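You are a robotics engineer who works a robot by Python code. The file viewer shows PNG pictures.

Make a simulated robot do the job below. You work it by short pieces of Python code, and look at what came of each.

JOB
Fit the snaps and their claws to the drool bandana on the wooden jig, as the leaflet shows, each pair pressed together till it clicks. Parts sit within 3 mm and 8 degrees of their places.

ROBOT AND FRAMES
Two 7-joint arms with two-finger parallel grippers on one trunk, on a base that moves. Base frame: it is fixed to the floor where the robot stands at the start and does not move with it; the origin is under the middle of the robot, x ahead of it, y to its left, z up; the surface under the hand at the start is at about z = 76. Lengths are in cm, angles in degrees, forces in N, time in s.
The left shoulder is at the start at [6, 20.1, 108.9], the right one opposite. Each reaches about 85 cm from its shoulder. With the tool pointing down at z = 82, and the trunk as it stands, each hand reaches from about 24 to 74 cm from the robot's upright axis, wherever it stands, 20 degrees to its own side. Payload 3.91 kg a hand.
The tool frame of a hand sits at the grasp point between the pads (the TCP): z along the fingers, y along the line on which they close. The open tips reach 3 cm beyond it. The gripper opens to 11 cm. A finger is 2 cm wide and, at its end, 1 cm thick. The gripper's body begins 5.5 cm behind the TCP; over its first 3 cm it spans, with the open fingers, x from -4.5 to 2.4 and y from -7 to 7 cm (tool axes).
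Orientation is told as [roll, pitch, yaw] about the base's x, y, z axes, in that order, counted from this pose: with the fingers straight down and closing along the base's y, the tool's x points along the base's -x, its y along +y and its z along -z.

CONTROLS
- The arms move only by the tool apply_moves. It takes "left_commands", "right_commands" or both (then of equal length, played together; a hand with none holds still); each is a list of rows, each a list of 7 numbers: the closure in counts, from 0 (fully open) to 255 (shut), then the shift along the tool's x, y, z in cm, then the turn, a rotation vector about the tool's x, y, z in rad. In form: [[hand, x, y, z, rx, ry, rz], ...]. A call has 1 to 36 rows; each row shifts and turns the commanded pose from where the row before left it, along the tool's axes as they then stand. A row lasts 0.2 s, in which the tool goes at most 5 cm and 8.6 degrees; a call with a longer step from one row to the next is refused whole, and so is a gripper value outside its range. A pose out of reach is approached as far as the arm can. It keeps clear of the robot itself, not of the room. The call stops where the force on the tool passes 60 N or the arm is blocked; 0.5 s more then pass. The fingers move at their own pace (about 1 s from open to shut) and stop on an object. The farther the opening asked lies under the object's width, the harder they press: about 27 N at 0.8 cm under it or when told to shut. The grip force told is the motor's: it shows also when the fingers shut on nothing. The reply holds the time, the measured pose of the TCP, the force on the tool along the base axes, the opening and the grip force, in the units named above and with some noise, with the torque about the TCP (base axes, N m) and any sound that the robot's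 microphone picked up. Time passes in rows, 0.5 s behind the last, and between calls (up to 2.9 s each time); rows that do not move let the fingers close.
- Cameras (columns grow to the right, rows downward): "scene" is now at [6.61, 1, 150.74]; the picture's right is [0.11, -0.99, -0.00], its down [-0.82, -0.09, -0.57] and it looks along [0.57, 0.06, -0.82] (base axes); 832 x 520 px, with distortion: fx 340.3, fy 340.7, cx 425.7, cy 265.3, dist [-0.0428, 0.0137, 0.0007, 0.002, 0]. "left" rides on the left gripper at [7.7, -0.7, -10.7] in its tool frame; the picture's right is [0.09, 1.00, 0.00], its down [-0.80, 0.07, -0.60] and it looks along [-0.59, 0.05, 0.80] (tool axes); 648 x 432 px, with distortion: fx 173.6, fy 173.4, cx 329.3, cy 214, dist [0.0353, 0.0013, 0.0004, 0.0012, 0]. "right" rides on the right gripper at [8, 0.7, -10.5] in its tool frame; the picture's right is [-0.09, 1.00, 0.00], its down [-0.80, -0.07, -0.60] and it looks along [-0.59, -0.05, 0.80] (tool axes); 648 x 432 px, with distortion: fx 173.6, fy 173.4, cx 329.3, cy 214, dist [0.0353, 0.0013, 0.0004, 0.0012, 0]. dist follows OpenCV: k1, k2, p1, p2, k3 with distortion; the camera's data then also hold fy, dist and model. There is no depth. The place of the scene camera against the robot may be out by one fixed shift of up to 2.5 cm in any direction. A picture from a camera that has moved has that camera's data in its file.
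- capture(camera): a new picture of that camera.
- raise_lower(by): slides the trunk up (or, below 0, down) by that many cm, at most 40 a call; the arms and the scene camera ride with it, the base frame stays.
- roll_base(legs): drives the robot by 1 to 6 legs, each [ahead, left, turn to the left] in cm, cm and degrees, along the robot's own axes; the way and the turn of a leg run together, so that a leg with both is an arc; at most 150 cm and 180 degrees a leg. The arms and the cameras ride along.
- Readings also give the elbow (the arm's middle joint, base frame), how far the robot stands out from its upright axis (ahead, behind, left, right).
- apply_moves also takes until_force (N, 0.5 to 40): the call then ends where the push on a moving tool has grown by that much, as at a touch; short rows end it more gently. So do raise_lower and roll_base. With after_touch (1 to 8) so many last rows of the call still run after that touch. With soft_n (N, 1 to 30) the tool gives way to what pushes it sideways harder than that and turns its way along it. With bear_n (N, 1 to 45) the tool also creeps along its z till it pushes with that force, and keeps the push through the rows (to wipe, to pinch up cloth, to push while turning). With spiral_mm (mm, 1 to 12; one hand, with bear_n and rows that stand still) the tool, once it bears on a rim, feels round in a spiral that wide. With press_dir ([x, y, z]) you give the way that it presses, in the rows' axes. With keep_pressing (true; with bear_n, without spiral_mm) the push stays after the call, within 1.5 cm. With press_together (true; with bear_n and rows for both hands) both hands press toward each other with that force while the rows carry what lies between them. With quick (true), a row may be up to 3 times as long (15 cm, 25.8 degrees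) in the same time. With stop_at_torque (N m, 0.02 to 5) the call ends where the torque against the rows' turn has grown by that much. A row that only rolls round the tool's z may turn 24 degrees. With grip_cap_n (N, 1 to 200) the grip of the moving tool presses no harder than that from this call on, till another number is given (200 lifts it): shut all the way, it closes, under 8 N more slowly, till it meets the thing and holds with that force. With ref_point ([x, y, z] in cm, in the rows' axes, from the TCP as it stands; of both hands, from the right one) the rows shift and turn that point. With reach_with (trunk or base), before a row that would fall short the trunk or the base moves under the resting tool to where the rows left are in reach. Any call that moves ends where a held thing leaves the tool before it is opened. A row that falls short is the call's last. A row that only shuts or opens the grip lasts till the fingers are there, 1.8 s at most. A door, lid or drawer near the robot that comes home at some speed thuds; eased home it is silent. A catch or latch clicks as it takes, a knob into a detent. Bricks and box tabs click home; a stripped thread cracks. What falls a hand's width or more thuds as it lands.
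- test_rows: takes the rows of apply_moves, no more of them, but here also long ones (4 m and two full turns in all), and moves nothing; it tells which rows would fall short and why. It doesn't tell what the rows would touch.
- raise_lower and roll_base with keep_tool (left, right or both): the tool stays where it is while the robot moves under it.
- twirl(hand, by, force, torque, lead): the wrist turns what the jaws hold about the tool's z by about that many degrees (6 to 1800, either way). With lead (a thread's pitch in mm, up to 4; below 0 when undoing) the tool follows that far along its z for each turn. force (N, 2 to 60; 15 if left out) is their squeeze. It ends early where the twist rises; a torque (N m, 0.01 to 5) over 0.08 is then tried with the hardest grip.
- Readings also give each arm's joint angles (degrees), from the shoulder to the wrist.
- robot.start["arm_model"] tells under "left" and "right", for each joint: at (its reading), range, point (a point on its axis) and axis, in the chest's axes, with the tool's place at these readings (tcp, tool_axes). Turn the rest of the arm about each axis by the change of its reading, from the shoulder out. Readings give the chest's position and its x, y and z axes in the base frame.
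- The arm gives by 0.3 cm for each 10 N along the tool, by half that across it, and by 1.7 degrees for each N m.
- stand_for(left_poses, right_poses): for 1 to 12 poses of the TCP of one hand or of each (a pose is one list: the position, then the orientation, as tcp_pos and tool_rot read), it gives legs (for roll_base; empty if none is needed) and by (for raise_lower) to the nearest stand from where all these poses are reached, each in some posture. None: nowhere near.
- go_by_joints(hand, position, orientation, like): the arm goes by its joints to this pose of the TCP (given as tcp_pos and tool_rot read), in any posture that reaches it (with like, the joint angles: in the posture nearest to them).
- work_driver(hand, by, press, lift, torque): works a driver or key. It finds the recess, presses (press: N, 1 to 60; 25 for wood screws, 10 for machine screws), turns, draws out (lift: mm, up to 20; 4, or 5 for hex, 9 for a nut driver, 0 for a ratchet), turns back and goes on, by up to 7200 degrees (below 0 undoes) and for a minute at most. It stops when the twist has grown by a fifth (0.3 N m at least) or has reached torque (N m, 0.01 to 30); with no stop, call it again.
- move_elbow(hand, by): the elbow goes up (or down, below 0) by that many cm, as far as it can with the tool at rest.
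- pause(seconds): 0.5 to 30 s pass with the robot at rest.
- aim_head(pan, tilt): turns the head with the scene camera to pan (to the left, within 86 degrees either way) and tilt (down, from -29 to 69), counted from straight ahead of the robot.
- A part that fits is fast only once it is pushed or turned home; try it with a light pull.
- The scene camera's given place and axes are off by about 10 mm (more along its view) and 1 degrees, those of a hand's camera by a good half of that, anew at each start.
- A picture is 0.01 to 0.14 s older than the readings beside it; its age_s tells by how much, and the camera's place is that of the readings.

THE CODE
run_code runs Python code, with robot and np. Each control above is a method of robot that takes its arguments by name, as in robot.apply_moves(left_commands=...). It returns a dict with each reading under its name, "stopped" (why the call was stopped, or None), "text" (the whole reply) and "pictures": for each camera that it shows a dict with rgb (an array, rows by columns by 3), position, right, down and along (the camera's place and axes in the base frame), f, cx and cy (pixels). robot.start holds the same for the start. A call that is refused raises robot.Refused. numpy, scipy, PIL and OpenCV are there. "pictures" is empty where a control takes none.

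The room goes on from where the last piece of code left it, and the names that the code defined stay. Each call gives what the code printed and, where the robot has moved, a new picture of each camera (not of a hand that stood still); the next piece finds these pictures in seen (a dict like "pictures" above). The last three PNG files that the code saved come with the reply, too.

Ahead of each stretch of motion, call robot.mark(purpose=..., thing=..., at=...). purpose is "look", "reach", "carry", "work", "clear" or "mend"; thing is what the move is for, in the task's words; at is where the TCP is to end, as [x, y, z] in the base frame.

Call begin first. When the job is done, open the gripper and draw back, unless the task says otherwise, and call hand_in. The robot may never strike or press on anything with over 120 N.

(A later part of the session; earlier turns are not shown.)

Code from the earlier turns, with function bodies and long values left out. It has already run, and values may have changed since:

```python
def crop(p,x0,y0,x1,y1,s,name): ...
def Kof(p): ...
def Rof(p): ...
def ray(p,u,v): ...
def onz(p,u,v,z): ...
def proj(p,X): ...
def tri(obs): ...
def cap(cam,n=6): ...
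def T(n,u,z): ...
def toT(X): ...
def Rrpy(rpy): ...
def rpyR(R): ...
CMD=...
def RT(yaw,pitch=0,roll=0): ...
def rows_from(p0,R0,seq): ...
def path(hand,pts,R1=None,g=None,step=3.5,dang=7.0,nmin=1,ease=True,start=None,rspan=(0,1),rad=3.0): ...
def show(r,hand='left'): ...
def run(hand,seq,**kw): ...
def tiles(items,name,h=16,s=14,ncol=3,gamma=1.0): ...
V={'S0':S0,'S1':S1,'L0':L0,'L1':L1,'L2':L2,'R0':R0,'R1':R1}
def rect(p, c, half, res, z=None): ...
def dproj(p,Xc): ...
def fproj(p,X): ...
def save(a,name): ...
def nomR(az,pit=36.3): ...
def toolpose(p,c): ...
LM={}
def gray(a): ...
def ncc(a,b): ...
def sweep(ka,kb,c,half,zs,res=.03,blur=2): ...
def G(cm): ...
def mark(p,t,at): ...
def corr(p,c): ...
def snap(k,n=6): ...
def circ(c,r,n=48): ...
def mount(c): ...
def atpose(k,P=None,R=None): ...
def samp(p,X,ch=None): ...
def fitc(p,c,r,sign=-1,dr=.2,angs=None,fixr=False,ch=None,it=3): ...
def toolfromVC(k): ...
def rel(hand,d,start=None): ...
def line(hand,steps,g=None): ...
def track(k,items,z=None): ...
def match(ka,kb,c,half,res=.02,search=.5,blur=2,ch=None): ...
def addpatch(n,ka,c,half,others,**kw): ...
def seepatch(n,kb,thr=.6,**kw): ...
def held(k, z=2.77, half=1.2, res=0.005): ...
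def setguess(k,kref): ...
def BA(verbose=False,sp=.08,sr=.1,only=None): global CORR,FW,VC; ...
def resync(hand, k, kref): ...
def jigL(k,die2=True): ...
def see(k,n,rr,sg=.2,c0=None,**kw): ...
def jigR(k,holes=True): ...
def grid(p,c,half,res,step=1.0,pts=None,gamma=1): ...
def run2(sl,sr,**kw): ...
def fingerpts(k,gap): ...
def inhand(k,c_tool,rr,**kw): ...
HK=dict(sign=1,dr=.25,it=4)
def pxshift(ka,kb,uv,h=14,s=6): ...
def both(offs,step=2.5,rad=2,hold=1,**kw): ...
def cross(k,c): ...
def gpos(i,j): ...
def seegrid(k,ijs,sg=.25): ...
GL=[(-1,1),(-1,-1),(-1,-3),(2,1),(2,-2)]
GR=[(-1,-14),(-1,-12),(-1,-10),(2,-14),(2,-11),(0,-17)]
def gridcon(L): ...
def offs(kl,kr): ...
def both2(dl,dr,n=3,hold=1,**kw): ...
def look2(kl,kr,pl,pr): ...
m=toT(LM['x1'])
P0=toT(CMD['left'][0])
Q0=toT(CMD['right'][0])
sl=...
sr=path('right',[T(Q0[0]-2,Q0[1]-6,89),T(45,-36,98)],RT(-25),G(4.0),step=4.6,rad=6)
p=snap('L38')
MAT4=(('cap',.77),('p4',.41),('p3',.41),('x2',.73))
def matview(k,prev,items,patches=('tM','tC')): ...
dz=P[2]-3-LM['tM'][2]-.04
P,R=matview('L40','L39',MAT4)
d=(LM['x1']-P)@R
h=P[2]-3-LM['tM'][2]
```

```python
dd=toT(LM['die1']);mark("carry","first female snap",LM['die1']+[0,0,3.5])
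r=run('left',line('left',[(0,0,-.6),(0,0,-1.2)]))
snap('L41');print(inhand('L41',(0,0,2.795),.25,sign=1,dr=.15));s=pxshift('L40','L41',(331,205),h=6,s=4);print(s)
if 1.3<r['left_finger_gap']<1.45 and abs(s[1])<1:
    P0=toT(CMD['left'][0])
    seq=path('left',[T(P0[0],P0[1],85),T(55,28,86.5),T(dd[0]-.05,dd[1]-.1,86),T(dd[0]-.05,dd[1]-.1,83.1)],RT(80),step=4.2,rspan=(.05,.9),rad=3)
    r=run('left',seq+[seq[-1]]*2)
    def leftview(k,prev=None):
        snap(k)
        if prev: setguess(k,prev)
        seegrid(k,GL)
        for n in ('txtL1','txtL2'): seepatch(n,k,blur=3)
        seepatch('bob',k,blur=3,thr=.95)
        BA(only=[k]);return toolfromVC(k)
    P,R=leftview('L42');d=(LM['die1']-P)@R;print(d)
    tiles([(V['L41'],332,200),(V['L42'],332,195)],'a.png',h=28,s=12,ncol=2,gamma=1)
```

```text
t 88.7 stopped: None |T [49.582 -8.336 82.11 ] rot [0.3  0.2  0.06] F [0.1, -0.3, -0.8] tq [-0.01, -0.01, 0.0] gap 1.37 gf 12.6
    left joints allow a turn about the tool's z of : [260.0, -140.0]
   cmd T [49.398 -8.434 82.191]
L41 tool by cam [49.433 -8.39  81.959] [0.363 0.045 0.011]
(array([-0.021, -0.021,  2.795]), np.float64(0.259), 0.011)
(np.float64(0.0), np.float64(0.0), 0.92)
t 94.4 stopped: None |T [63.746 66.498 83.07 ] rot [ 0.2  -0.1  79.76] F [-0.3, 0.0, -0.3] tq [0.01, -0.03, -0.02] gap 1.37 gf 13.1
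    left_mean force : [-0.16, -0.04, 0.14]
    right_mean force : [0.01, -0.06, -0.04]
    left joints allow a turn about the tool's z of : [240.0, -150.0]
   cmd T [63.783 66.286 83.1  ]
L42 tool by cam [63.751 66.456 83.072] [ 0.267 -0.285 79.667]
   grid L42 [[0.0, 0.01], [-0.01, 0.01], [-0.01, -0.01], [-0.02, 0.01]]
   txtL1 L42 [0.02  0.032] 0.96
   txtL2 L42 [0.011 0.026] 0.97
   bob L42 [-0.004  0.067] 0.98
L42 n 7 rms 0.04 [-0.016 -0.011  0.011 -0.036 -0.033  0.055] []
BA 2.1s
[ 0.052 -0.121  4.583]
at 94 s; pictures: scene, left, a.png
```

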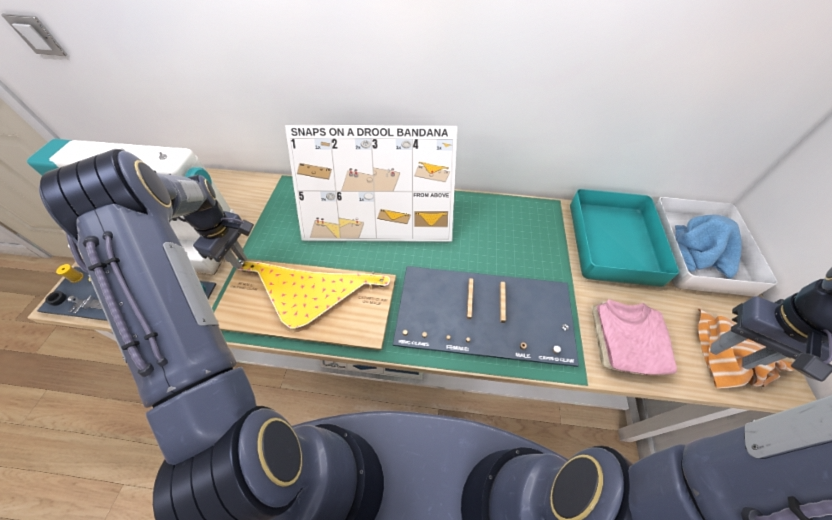

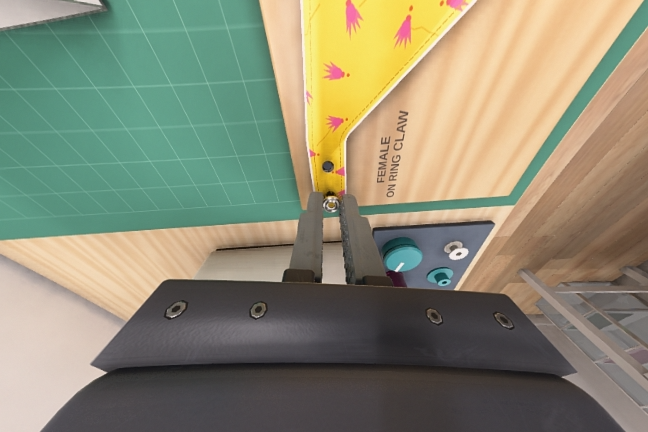

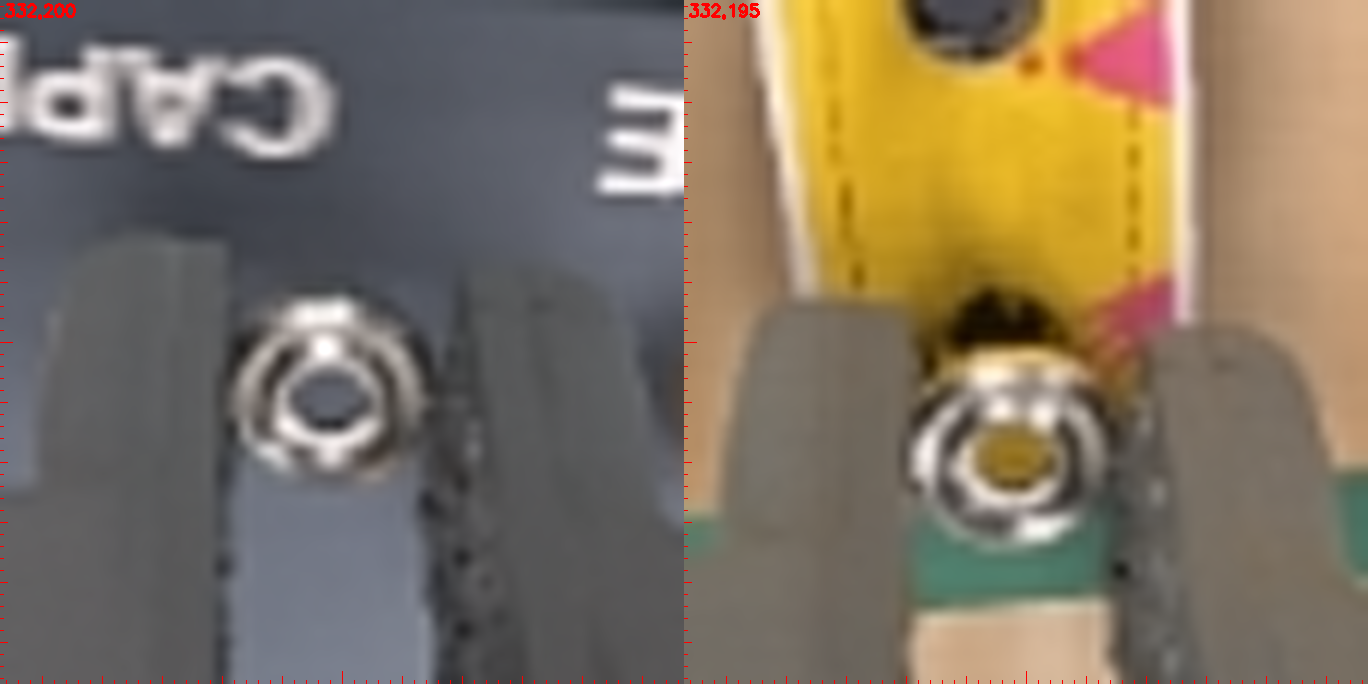

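```python
HF=np.array([-.015,-.022,3.085])
e=d-HF
r=run('left',line('left',[(e[0],e[1],.4),(0,0,.28),(0,0,.12),(0,0,0),(0,0,0)]))
P,R=leftview('L43','L42');d=(LM['die1']-P)@R;e=d-HF-[0,0,.4];print(d,e)
c,ra,er=fitc(VC['L43'],LM['die2']+[0,0,.4],.44,ch=(1,0,-1),**HK);print('hole2',toT(c-LM['die2']),ra,er)
tiles([(V['L43'],332,195)],'a.png',h=28,s=12,ncol=1,gamma=1)
```

```text
t 95.4 stopped: None |T [63.821 66.391 82.2  ] rot [ 0.2  -0.1  79.76] F [0.1, 0.7, 0.0] tq [0.02, -0.01, 0.03] gap 1.37 gf 13.5
    left_mean force : [0.37, 0.41, -0.21]
    right_mean force : [-0.36, -0.56, 0.29]
    left joints allow a turn about the tool's z of : [240.0, -150.0]
   cmd T [63.868 66.203 82.3  ]
L43 tool by cam [63.863 66.219 82.272] [ 0.275 -0.283 79.751]
   grid L43 [[0.01, 0.12], [0.0, 0.11], [0.02, 0.12], [0.02, 0.1]]
   txtL1 L43 [-0.008  0.129] 0.96
   txtL2 L43 [-0.014  0.112] 0.96
   bob L43 [-0.055  0.179] 0.98
L43 n 7 rms 0.04 [-0.032  0.045 -0.018 -0.038 -0.027 -0.001] []
BA 2.1s
[-0.12   0.002  3.754] [-0.105  0.024  0.269]
hole2 [-0.021  0.009  0.4  ] 0.4584398394230801 0.00838716368006567
at 95 s; pictures: scene, left, a.png
```

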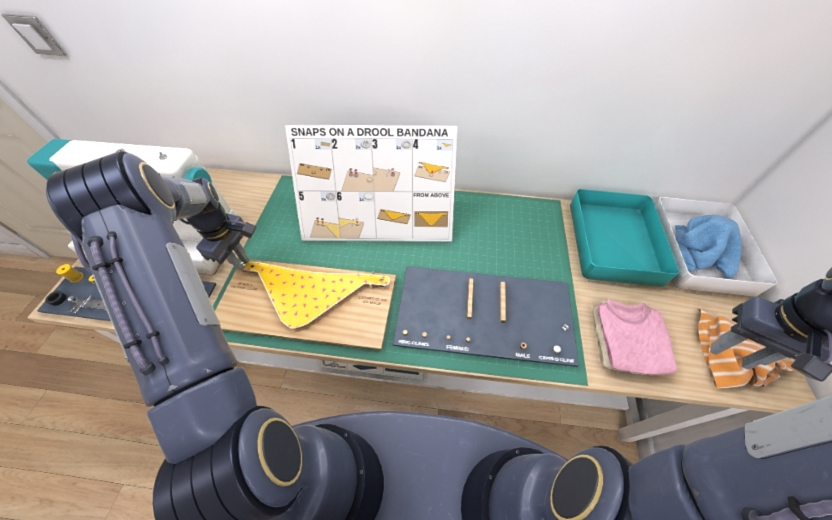

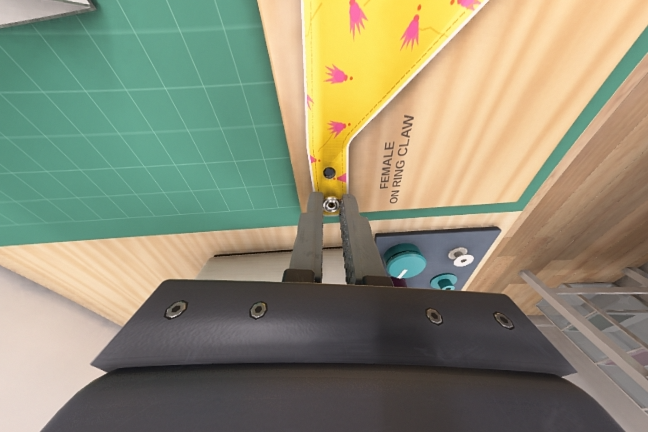

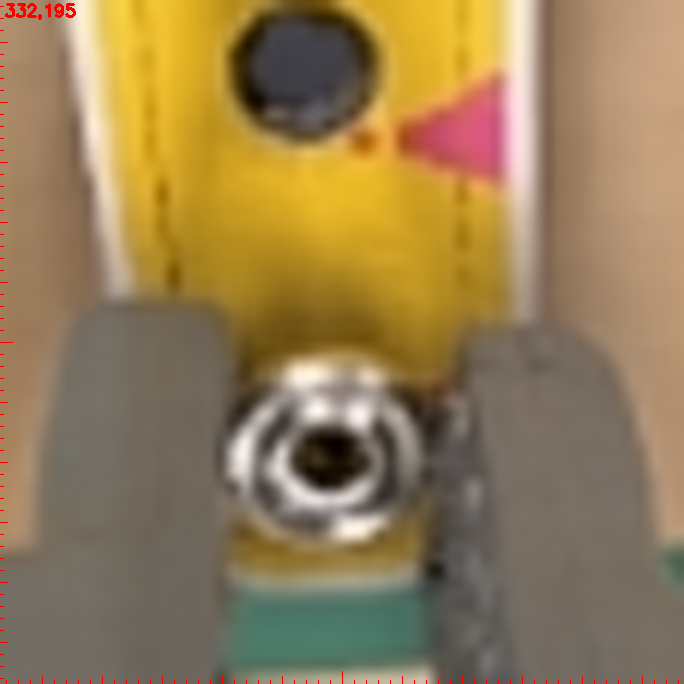

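```python
r=run('left',line('left',[(-.095,.02,.03),(0,0,.04),(0,0,0),(0,0,0)]))
P,R=leftview('L44','L43');d=(LM['die1']-P)@R;e=d-HF-[0,0,.4];print(d,e)
if np.abs(e[:2]).max()<.05:
    r=run('left',line('left',[(e[0]*.7,e[1]*.7,.04)]+[(0,0,.04)]*9,until_force=3))
    P,R=leftview('L45');d=(LM['die1']-P)@R;e=d-HF-[0,0,.4];print(d,e)
    if r['stopped']: resync('left','L45','L44')
    tiles([(V['L44'],332,195),(V['L45'],332,195)],'a.png',h=28,s=12,ncol=2,gamma=1)
```

```text
t 96.3 stopped: None |T [63.885 66.518 82.13 ] rot [ 0.2  -0.1  79.76] F [-0.1, -0.4, 1.0] tq [0.01, -0.01, 0.0] gap 1.37 gf 13.5
    left_mean force : [0.04, 0.09, -0.12]
    right_mean force : [0.38, 0.46, 0.21]
    left joints allow a turn about the tool's z of : [240.0, -150.0]
   cmd T [63.865 66.3   82.23 ]
L44 tool by cam [63.715 66.341 82.15 ] [ 0.218 -0.199 79.765]
   grid L44 [[0.02, -0.01], [0.02, -0.01], [0.02, -0.01], [0.02, -0.0]]
   txtL1 L44 [ 0.027 -0.001] 0.96
   txtL2 L44 [ 0.023 -0.007] 0.96
   bob L44 [0.006 0.029] 0.98
L44 n 7 rms 0.03 [ 0.072 -0.006  0.022  0.019 -0.027 -0.008] []
BA 2.5s
[-0.022 -0.047  3.679] [-0.007 -0.025  0.194]
Traceback (most recent call last):
  File "code58", line 5, in <module>
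    r=run('left',line('left',[(e[0]*.7,e[1]*.7,.04)]+[(0,0,.04)]*9,until_force=3))
                 ~~~~^^^^^^^^^^^^^^^^^^^^^^^^^^^^^^^^^^^^^^^^^^^^^^^^^^^^^^^^^^^^
TypeError: line() got an unexpected keyword argument 'until_force'
at 96 s; pictures: scene
```

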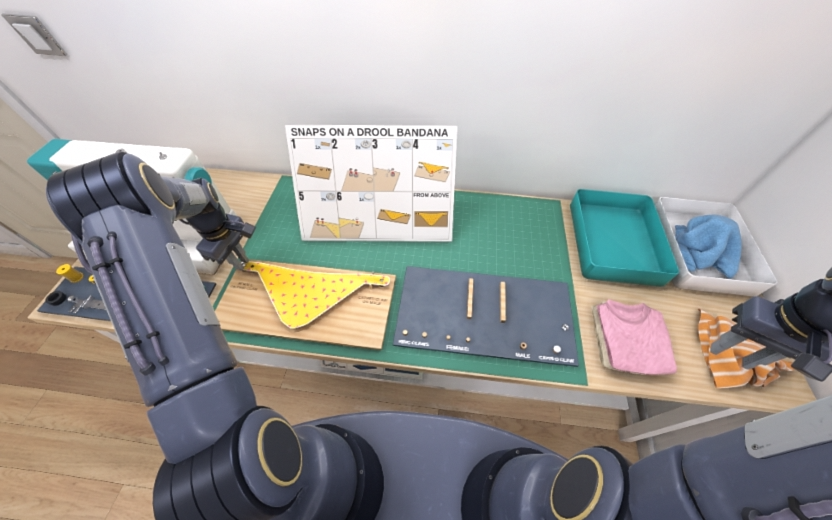

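```python
r=run('left',line('left',[(0,-.01,.04)]+[(0,0,.04)]*9),until_force=3)
P,R=leftview('L45');d=(LM['die1']-P)@R;e=d-HF-[0,0,.4];print(d,e)
if r['stopped']: resync('left','L45','L44')
tiles([(V['L44'],332,195),(V['L45'],332,195)],'a.png',h=28,s=12,ncol=2,gamma=1)
```

```text
t 98.1 stopped: stopped in row 6 (left hand): the force on the tool changed by as much as was asked; the commanded pose now lies on the row's line, as far along as the tool got |T [63.942 66.49  82.1  ] rot [ 0.2  -0.1  79.76] F [0.4, -0.1, 0.9] tq [0.0, 0.0, 0.01] gap 1.37 gf 13.1
    left joints allow a turn about the tool's z of : [240.0, -150.0]
    stopped in row 6 (left hand) : the force on the tool changed by as much as was asked; the commanded pose now lies on the row's line, as far along as the tool got
   cmd T [63.875 66.298 81.83 ]
L45 tool by cam [63.849 66.33  82.225] [ 0.239 -0.31  79.735]
   grid L45 [[0.02, 0.05], [0.02, 0.02], [0.06, 0.05], [0.06, 0.01]]
   txtL1 L45 [-0.038  0.062] 0.97
   txtL2 L45 [-0.039  0.028] 0.96
   bob L45 [-0.123  0.154] 0.99
L45 n 7 rms 0.03 [ 0.004 -0.004 -0.073 -0.033 -0.005 -0.001] []
BA 1.8s
[-0.042  0.022  3.647] [-0.027  0.044  0.162]
moved [ 0.024 -0.07   0.031]
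at 98 s; pictures: scene, a.png
```

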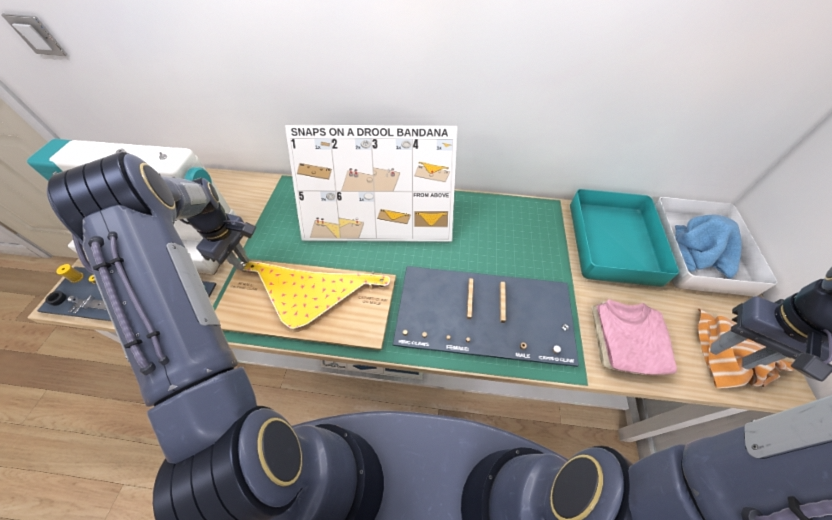

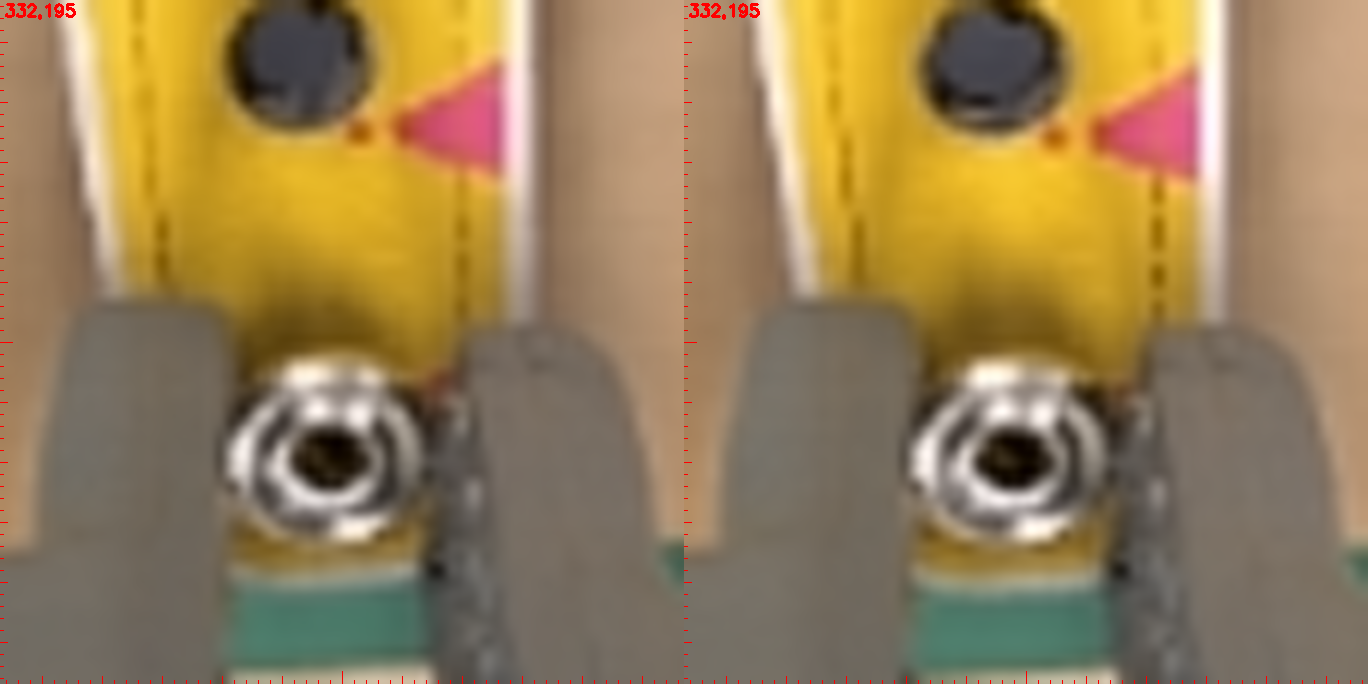

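```python
mark("work","first female snap on its ring claw",LM['die1']+[0,0,3.5])
r=run('left',line('left',[(-.02,.025,0)]+[(0,0,.06)]*9+[(0,0,0)]*2))
print(r['text'])
P,R=leftview('L46');d=(LM['die1']-P)@R;e=d-HF-[0,0,.4];print(d,e,pxshift('L45','L46',(331,205),h=6,s=4))
tiles([(V['L45'],332,195),(V['L46'],332,195)],'a.png',h=28,s=12,ncol=2,gamma=1)
```

```text
t 100.6 stopped: None |T [63.86  66.492 81.95 ] rot [ 0.1  -0.2  79.76] F [-1.1, -0.1, 7.1] tq [-0.01, 0.03, 0.0] gap 1.38 gf 13.4
    left_mean force : [-0.93, 0.09, 7.85]
    right_mean force : [0.2, 0.48, 0.15]
    left joints allow a turn about the tool's z of : [240.0, -150.0]
    heard : snap
   cmd T [63.908 66.289 81.659]
time: 100.6
left_tcp_pos: [76.88, 50.88, 81.95]
left_tool_rot: [0.1, -0.2, 67.1]
left_contact_force: [-1.1, -0.1, 7.1]
left_mean force: [-0.93, 0.09, 7.85]
left_torque: [-0.01, 0.03, 0.0]
left_finger_gap: 1.38
left_gripper_force: 13.4
left_joint angles: [27.4, 55.0, -15.4, 64.8, -5.1, 49.4, 47.5]
left_elbow: [54.52, 42.91, 122.62]
right_tcp_pos: [35.97, -44.87, 98.07]
right_tool_rot: [0.1, 0.2, -37.6]
right_contact_force: [-0.4, -0.2, 0.2]
right_mean force: [0.2, 0.48, 0.15]
right_torque: [0.01, -0.01, -0.02]
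right_finger_gap: 3.98
right_gripper_force: 0.1
right_joint angles: [26.9, 14.4, -21.3, 101.4, -10.7, 51.0, -16.3]
right_elbow: [21.73, -25.27, 138.36]
left joints allow a turn about the tool's z of: [240.0, -150.0]
trunk travel left (down, up): [-53.3, 5.7]
robot x, y, heading: [16.1, 11.6, -12.8]
stands out: [56.7, 28.7, 56.8, 57.0]
chest position: [16.21, 11.73, 108.92]
chest axes: [[0.9757, -0.219, -0.0014], [0.219, 0.9757, 0.0004], [0.0012, -0.0007, 1.0]]
head pan, tilt: [6.5, 55.3]
heard: snap
L46 tool by cam [63.854 66.273 81.928] [ 0.128 -0.344 79.879]
   grid L46 [[-0.01, -0.1], [0.0, -0.11], [0.01, -0.08], [0.02, -0.1]]
   txtL1 L46 [-0.009 -0.123] 0.96
   txtL2 L46 [-0.006 -0.131] 0.95
   bob L46 [-0.048 -0.125] 0.99
L46 n 7 rms 0.04 [ 0.027  0.104 -0.015  0.026  0.012 -0.086] []
BA 2.9s
[0.031 0.026 3.413] [ 0.046  0.048 -0.072] (np.float64(0.2), np.float64(0.4), 0.92)
at 101 s; pictures: scene, a.png
```

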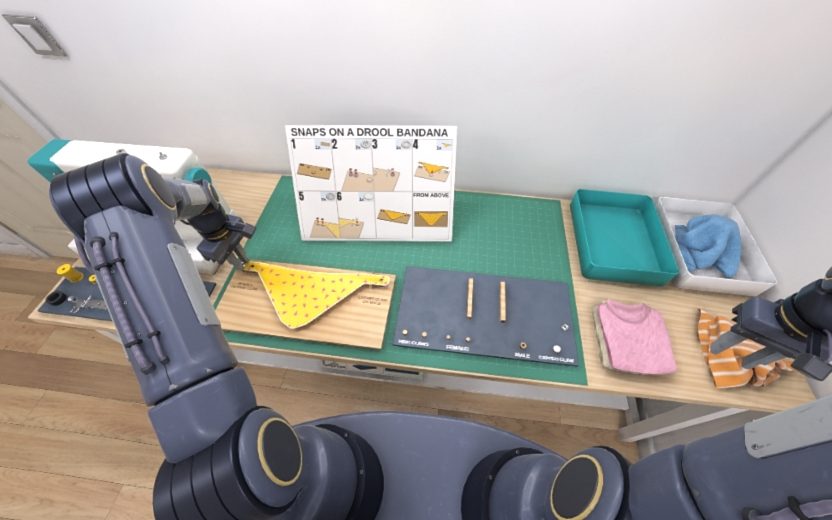

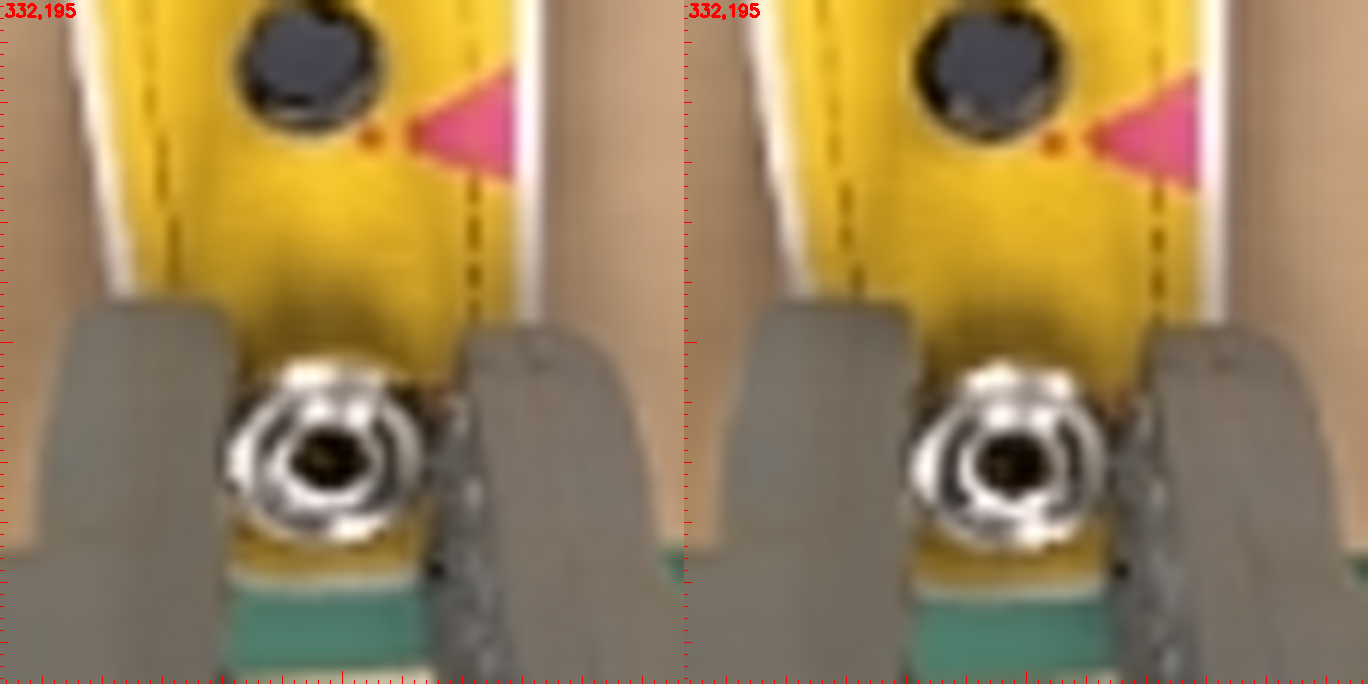

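```python
r=run('left',line('left',[(0,0,-.14),(0,0,-.14),(0,0,-.11),(0,0,0),(0,0,0),(0,0,0)]))
P,R=leftview('L47');d=(LM['die1']-P)@R;e=d-HF-[0,0,.4];print(d,e,'female px',pxshift('L46','L47',(331,205),h=6,s=4),'cloth px',pxshift('L46','L47',(338,179),h=7,s=4),pxshift('L46','L47',(338,129),h=10,s=4),'jig px',pxshift('L46','L47',(392,185),h=12,s=4))
for k in ('L44','L45','L46','L47'):
    c,ra,er=fitc(VC[k],LM['die2']+[0,0,.4],.44,ch=(1,0,-1),**HK);print(k,'hole2',toT(c-LM['die2']),ra,er)
tiles([(V['L46'],332,195),(V['L47'],332,195)],'a.png',h=28,s=12,ncol=2,gamma=1)
```

```text
t 101.9 stopped: None |T [63.779 66.443 81.95 ] rot [ 0.2  -0.1  79.76] F [-0.2, 0.2, -0.4] tq [-0.02, -0.02, 0.0] gap 1.37 gf 13.2
    left_mean force : [-0.05, 0.29, 0.07]
    right_mean force : [0.09, -0.18, 0.18]
    left joints allow a turn about the tool's z of : [240.0, -150.0]
   cmd T [63.908 66.289 82.049]
L47 tool by cam [63.809 66.309 82.049] [ 0.216 -0.266 79.693]
   grid L47 [[0.02, 0.0], [0.02, -0.02], [0.06, -0.0], [0.05, -0.04]]
   txtL1 L47 [-0.025  0.017] 0.96
   txtL2 L47 [-0.029 -0.008] 0.95
   bob L47 [-0.074  0.08 ] 0.98
L47 n 7 rms 0.02 [ 0.015  0.021 -0.061  0.002  0.008  0.038] []
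BA 2.2s
[-0.032 -0.024  3.483] [-0.017 -0.002 -0.002] female px (np.float64(0.0), np.float64(0.0), 0.99) cloth px (np.float64(-0.8), np.float64(0.4), 0.98) (np.float64(-1.0), np.float64(1.0), 1.0) jig px (np.float64(-1.0), np.float64(0.2), 0.97)
L44 hole2 [-0.031  0.005  0.4  ] 0.4549669081923066 0.006584567499696954
L45 hole2 [-0.023  0.008  0.4  ] 0.46109705096338827 0.005013570386876784
L46 hole2 [0.012 0.01  0.4  ] 0.4585573099928985 0.0068956942298646585
L47 hole2 [0.005 0.023 0.4  ] 0.4582088348431714 0.006293471312927049
at 102 s; pictures: scene, a.png
```

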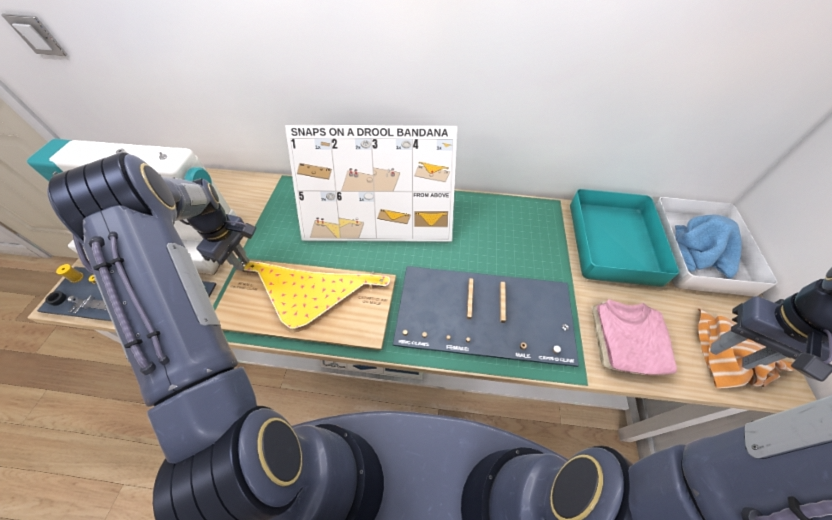

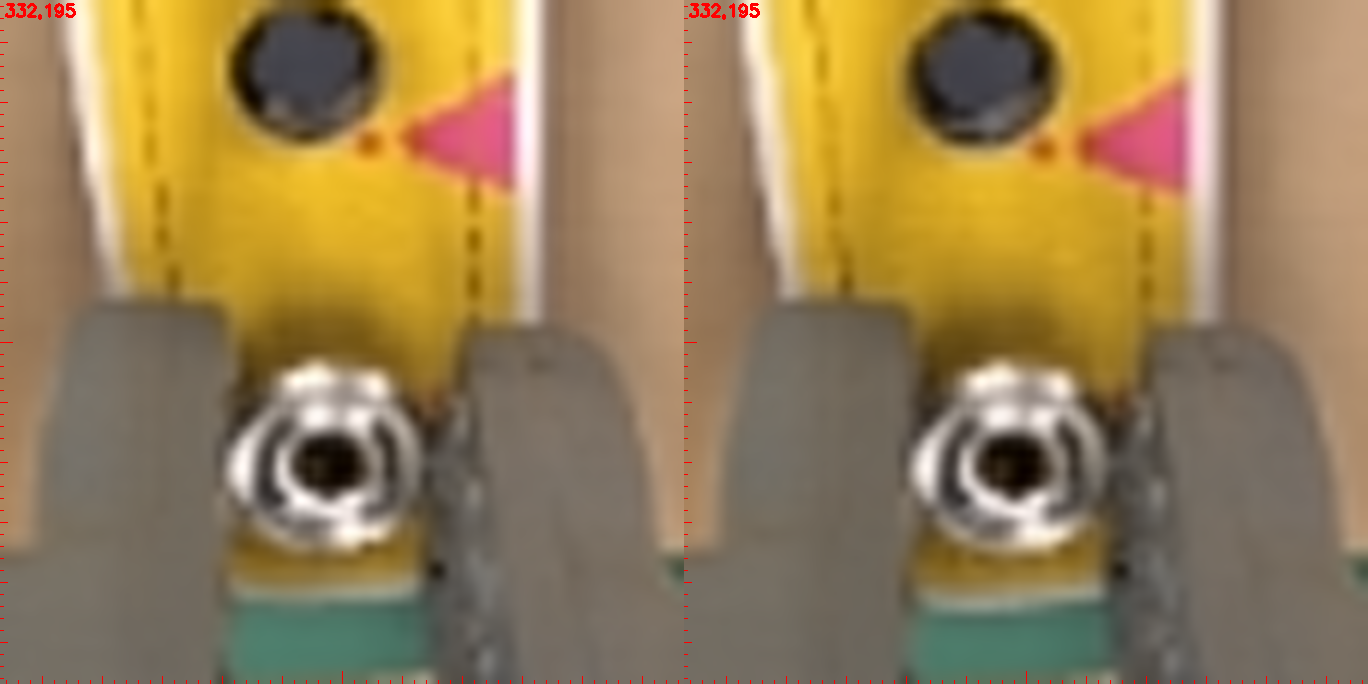

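```python
r=run('left',line('left',[(0,0,-.13),(0,0,0),(0,0,0)]))
P,R=leftview('L48');d=(LM['die1']-P)@R;e=d-HF-[0,0,.4];print(d,e,'female px',pxshift('L47','L48',(331,205),h=6,s=4),'cloth px',pxshift('L47','L48',(338,179),h=7,s=4),pxshift('L47','L48',(338,129),h=10,s=4),'jig px',pxshift('L47','L48',(392,185),h=12,s=4))
for k in ('L47','L48'):
    c,ra,er=fitc(VC[k],LM['die2']+[0,0,.4],.44,ch=(1,0,-1),**HK);print(k,'hole2',toT(c-LM['die2']),ra,er,fproj(VC[k],c),fproj(VC[k],LM['die2']+[0,0,.4]))
tiles([(V['L47'],332,195),(V['L48'],332,195)],'a.png',h=28,s=12,ncol=2,gamma=1)
```

```text
t 102.6 stopped: None |T [63.927 66.559 82.11 ] rot [ 0.2  -0.1  79.76] F [0.7, -0.4, 0.2] tq [-0.01, 0.0, -0.01] gap 1.37 gf 13.3
    left_mean force : [-0.06, -0.45, 0.01]
    right_mean force : [0.06, 0.28, -0.12]
    left joints allow a turn about the tool's z of : [240.0, -150.0]
   cmd T [63.908 66.289 82.179]
L48 tool by cam [63.819 66.454 82.106] [ 0.13  -0.254 79.634]
   grid L48 [[-0.08, 0.08], [-0.09, 0.09], [-0.08, 0.07], [-0.09, 0.08]]
   txtL1 L48 [-0.063  0.098] 0.96
   txtL2 L48 [-0.071  0.102] 0.96
   bob L48 [-0.02   0.084] 0.99
L48 n 7 rms 0.06 [ 0.061 -0.112  0.014  0.016  0.017  0.08 ] []
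BA 3.7s
[0.006 0.053 3.617] [0.021 0.075 0.132] female px (np.float64(0.0), np.float64(0.0), 1.0) cloth px (np.float64(0.2), np.float64(-0.4), 0.98) (np.float64(0.6), np.float64(-0.6), 1.0) jig px (np.float64(0.6), np.float64(-1.0), 0.97)
L47 hole2 [0.005 0.023 0.4  ] 0.45818090577941256 0.006187439495023607 [328.467 173.44 ] [328.504 173.133]
L48 hole2 [0.062 0.08  0.4  ] 0.4677667297346903 0.0039897690621255085 [328.816 173.11 ] [329.567 172.005]
at 103 s; pictures: scene, a.png
```

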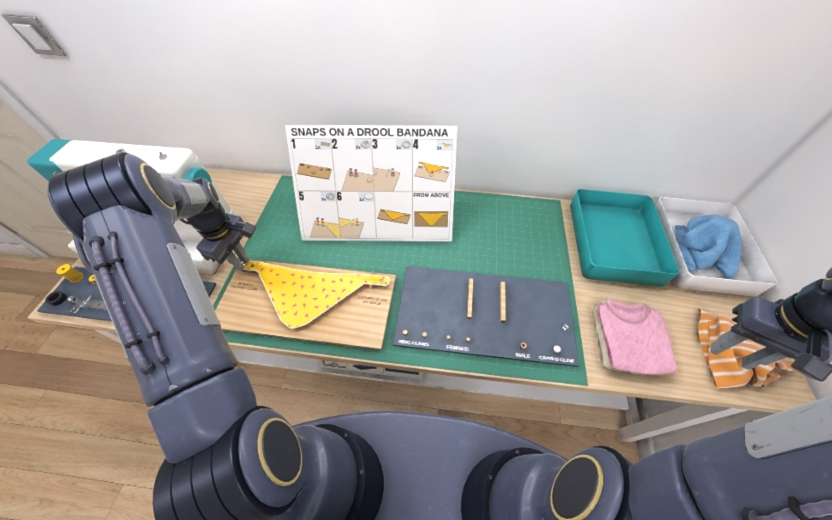

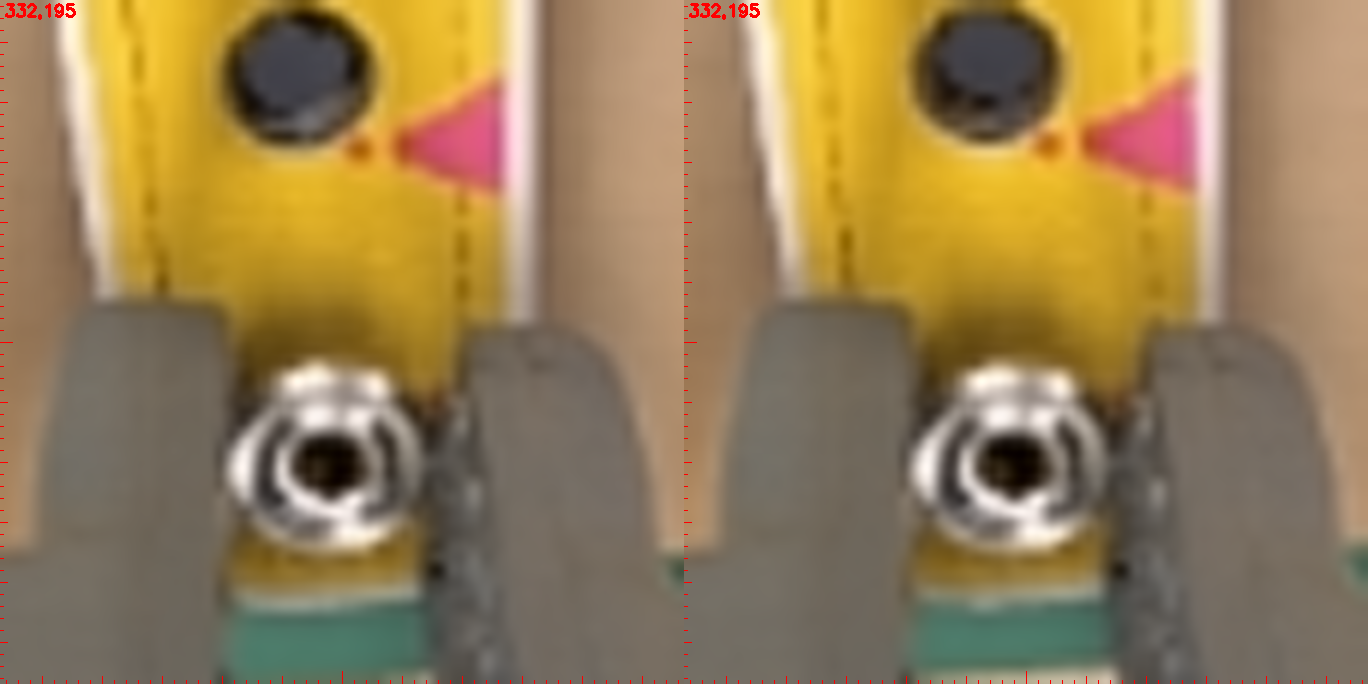

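```python
r=run('left',line('left',[(.015,.055,.02),(0,0,.1),(0,0,.1),(0,0,0),(0,0,0)]))
P,R=leftview('L49');d=(LM['die1']-P)@R;e=d-HF-[0,0,.4];print(d,e)
c,ra,er=fitc(VC['L49'],LM['die2']+[0,0,.4],.44,ch=(1,0,-1),**HK);print('hole2',toT(c-LM['die2']),ra,er)
if e[2]<-.02 and np.abs(e[:2]).max()<.08:
    mark("clear","first female snap",CMD['left'][0]+[0,0,3])
    r=run('left',line('left',[(0,0,-.03),(0,0,0)],g=G(2.2)))
    if r['left_finger_gap']<1.8: r=run('left',line('left',[(0,0,0)]))
    r=run('left',line('left',[(0,0,-.8),(0,0,-1.2)]))
    P,R=leftview('L50');p=VC['L50']
    c,ra,er=fitc(p,LM['die2']+[0,0,.4],.44,ch=(1,0,-1),**HK);print('hole2',toT(c-LM['die2']),ra,er)
    c,ra,er=fitc(p,LM['die1']+[0,0,.68],.25,sign=1,dr=.15);print('female',toT(c-LM['die1']),ra,er)
    tiles([(V['L49'],332,190),(V['L50'],332,180)],'a.png',h=28,s=12,ncol=2,gamma=1)
```

```text
t 103.7 stopped: None |T [63.773 66.33  81.81 ] rot [ 0.2  -0.1  79.76] F [-0.5, 0.3, 2.3] tq [0.0, -0.02, 0.0] gap 1.37 gf 12.6
    left_mean force : [0.23, -0.11, 1.97]
    right_mean force : [-0.47, -0.35, -0.32]
    left joints allow a turn about the tool's z of : [240.0, -150.0]
   cmd T [63.851 66.284 81.959]
L49 tool by cam [63.688 66.263 81.845] [ 0.207 -0.313 79.789]
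   grid L49 [[-0.13, -0.13], [-0.12, -0.09], [-0.17, -0.12], [-0.17, -0.07]]
   txtL1 L49 [-0.045 -0.14 ] 0.96
   txtL2 L49 [-0.039 -0.118] 0.95
   bob L49 [-0.018 -0.2  ] 0.98
L49 n 7 rms 0.04 [ 0.081  0.062  0.086  0.003 -0.045 -0.046] []
BA 4.4s
[-0.025 -0.06   3.431] [-0.01  -0.038 -0.054]
hole2 [-0.016  0.019  0.4  ] 0.45768524880384087 0.0050721692156689415
t 104.7 stopped: None |T [63.754 66.325 81.76 ] rot [ 0.2  -0.1  80.36] F [-0.5, 0.3, 0.7] tq [0.0, -0.04, -0.02] gap 2.18 gf 0.2
    left joints allow a turn about the tool's z of : [240.0, -150.0]
   cmd T [63.851 66.284 81.989]
t 105.6 stopped: None |T [63.86  66.492 83.81 ] rot [ 0.2  -0.1  80.36] F [0.3, -0.7, 0.1] tq [0.01, 0.0, -0.01] gap 2.15 gf 0.2
    left joints allow a turn about the tool's z of : [240.0, -150.0]
   cmd T [63.851 66.284 83.989]
L50 tool by cam [63.724 66.383 83.847] [ 0.267 -0.245 80.203]
   grid L50 [[-0.09, -0.05], [-0.1, -0.03], [-0.1, -0.02], [-0.12, -0.05], [-0.12, -0.03]]
   txtL1 L50 [-0.051 -0.048] 0.96
   txtL2 L50 [-0.054 -0.038] 0.97
   bob L50 [-0.023 -0.082] 0.98
L50 n 8 rms 0.02 [ 0.07   0.002  0.049  0.014 -0.02   0.01 ] []
BA 2.4s
hole2 [0.002 0.019 0.4  ] 0.4556398064917429 0.0051083793225577745
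female [-0.044  0.026  0.68 ] 0.26433502494370087 0.008815883328007977
at 106 s; pictures: scene, left, a.png
```

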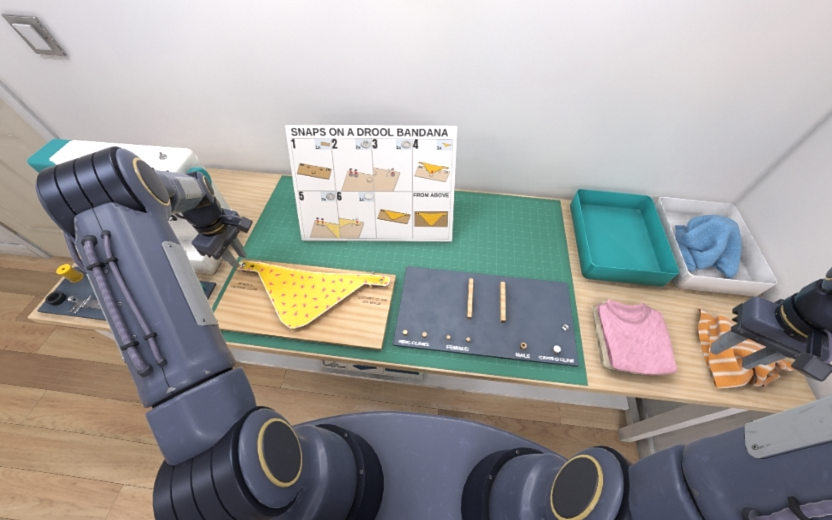

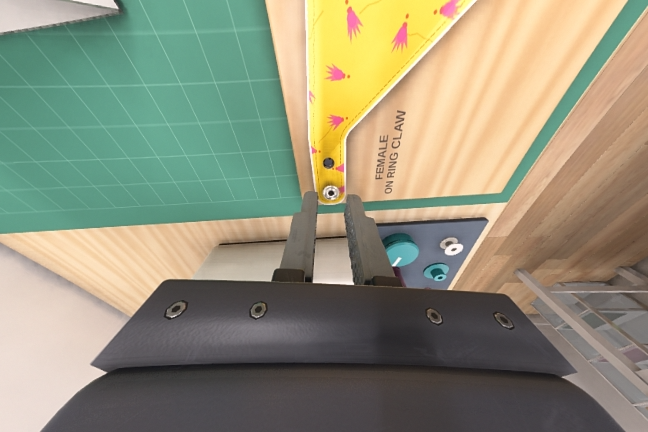

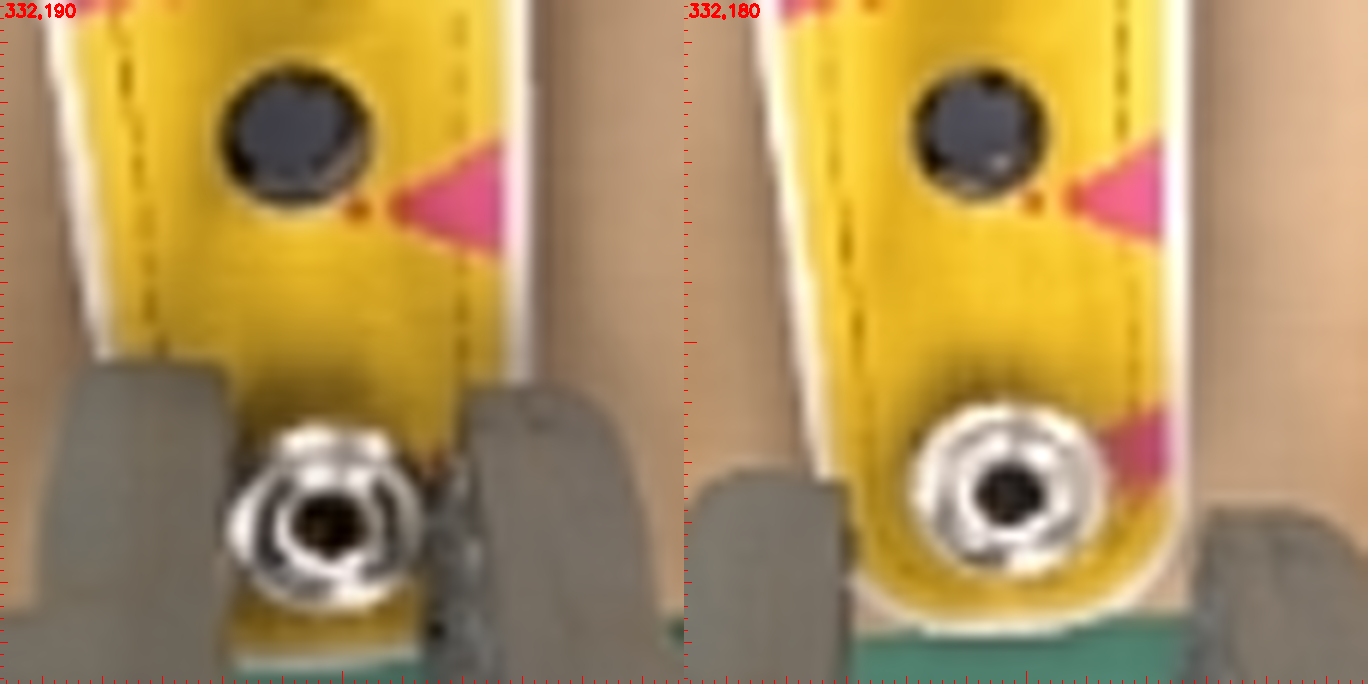

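```python
m=toT(LM['x2']);P0=toT(CMD['left'][0])
mark("reach","second female snap",T(m[0],m[1],80.1))
sl=path('left',[T(P0[0]-1,P0[1]-4,87),T(58,28,87),T(m[0],m[1],86),T(m[0],m[1],m[2]+3.8)],RT(-10),G(2.2),step=4.5,rspan=(.03,.88),rad=3)
print(robot.test_rows(left_commands=rows_from(*CMD['left'][:2],sl+[(sl[-1][0]-[0,0,1],sl[-1][1],200)]))['text'])
r=run('left',sl+[sl[-1]]*2)
p=snap('L51')
MAT5=(('cap',.77),('p4',.41),('p3',.41))
track('L51',MAT5+(('x2',.72),))
for n in ('tM','tC'): seepatch(n,'L51',blur=3)
BA(only=['L51'])
P,R=toolfromVC('L51');d=(LM['x2']-P)@R;print('x2 in tool',d,toT(P),toT(LM['tC']),toT(LM['x2']))
tiles([(p,332,200)],'a.png',h=30,s=14,ncol=1,gamma=1)
```

```text
every row is in reach
t 111.1 stopped: None |T [ 56.351 -15.015  80.96 ] rot [ 0.2   0.3  -9.74] F [1.2, -0.1, -0.6] tq [-0.02, 0.01, 0.02] gap 2.15 gf 0.0
    left_mean force : [0.22, -0.04, -0.28]
    right_mean force : [0.17, -0.06, -0.06]
    left joints allow a turn about the tool's z of : [230.0, -130.0]
   cmd T [ 56.381 -15.202  81.07 ]
L51 tool by cam [ 56.292 -15.032  80.875] [ 0.27   0.064 -9.821]
   cap [-0.036  0.045] 0.754 0.006
   p4 [0.087 0.012] 0.471 0.048
   p3 [ 0.022 -0.033] 0.229 0.049
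   x2 [-0.12   0.078] 0.704 0.027
   tM L51 [-0.024  0.017] 0.97
   tC L51 [-0.026  0.067] 0.97
L51 n 6 rms 0.38 [ 0.006 -0.034  0.088 -0.131 -0.021  0.137] [('p4', [0.0, -1.2])]
BA 3.8s
x2 in tool [-0.07  -0.121  3.7  ] [ 56.316 -15.068  80.971] [ 48.196 -14.582  77.046] [ 56.366 -15.189  77.271]
at 111 s; pictures: scene, left, a.png
```

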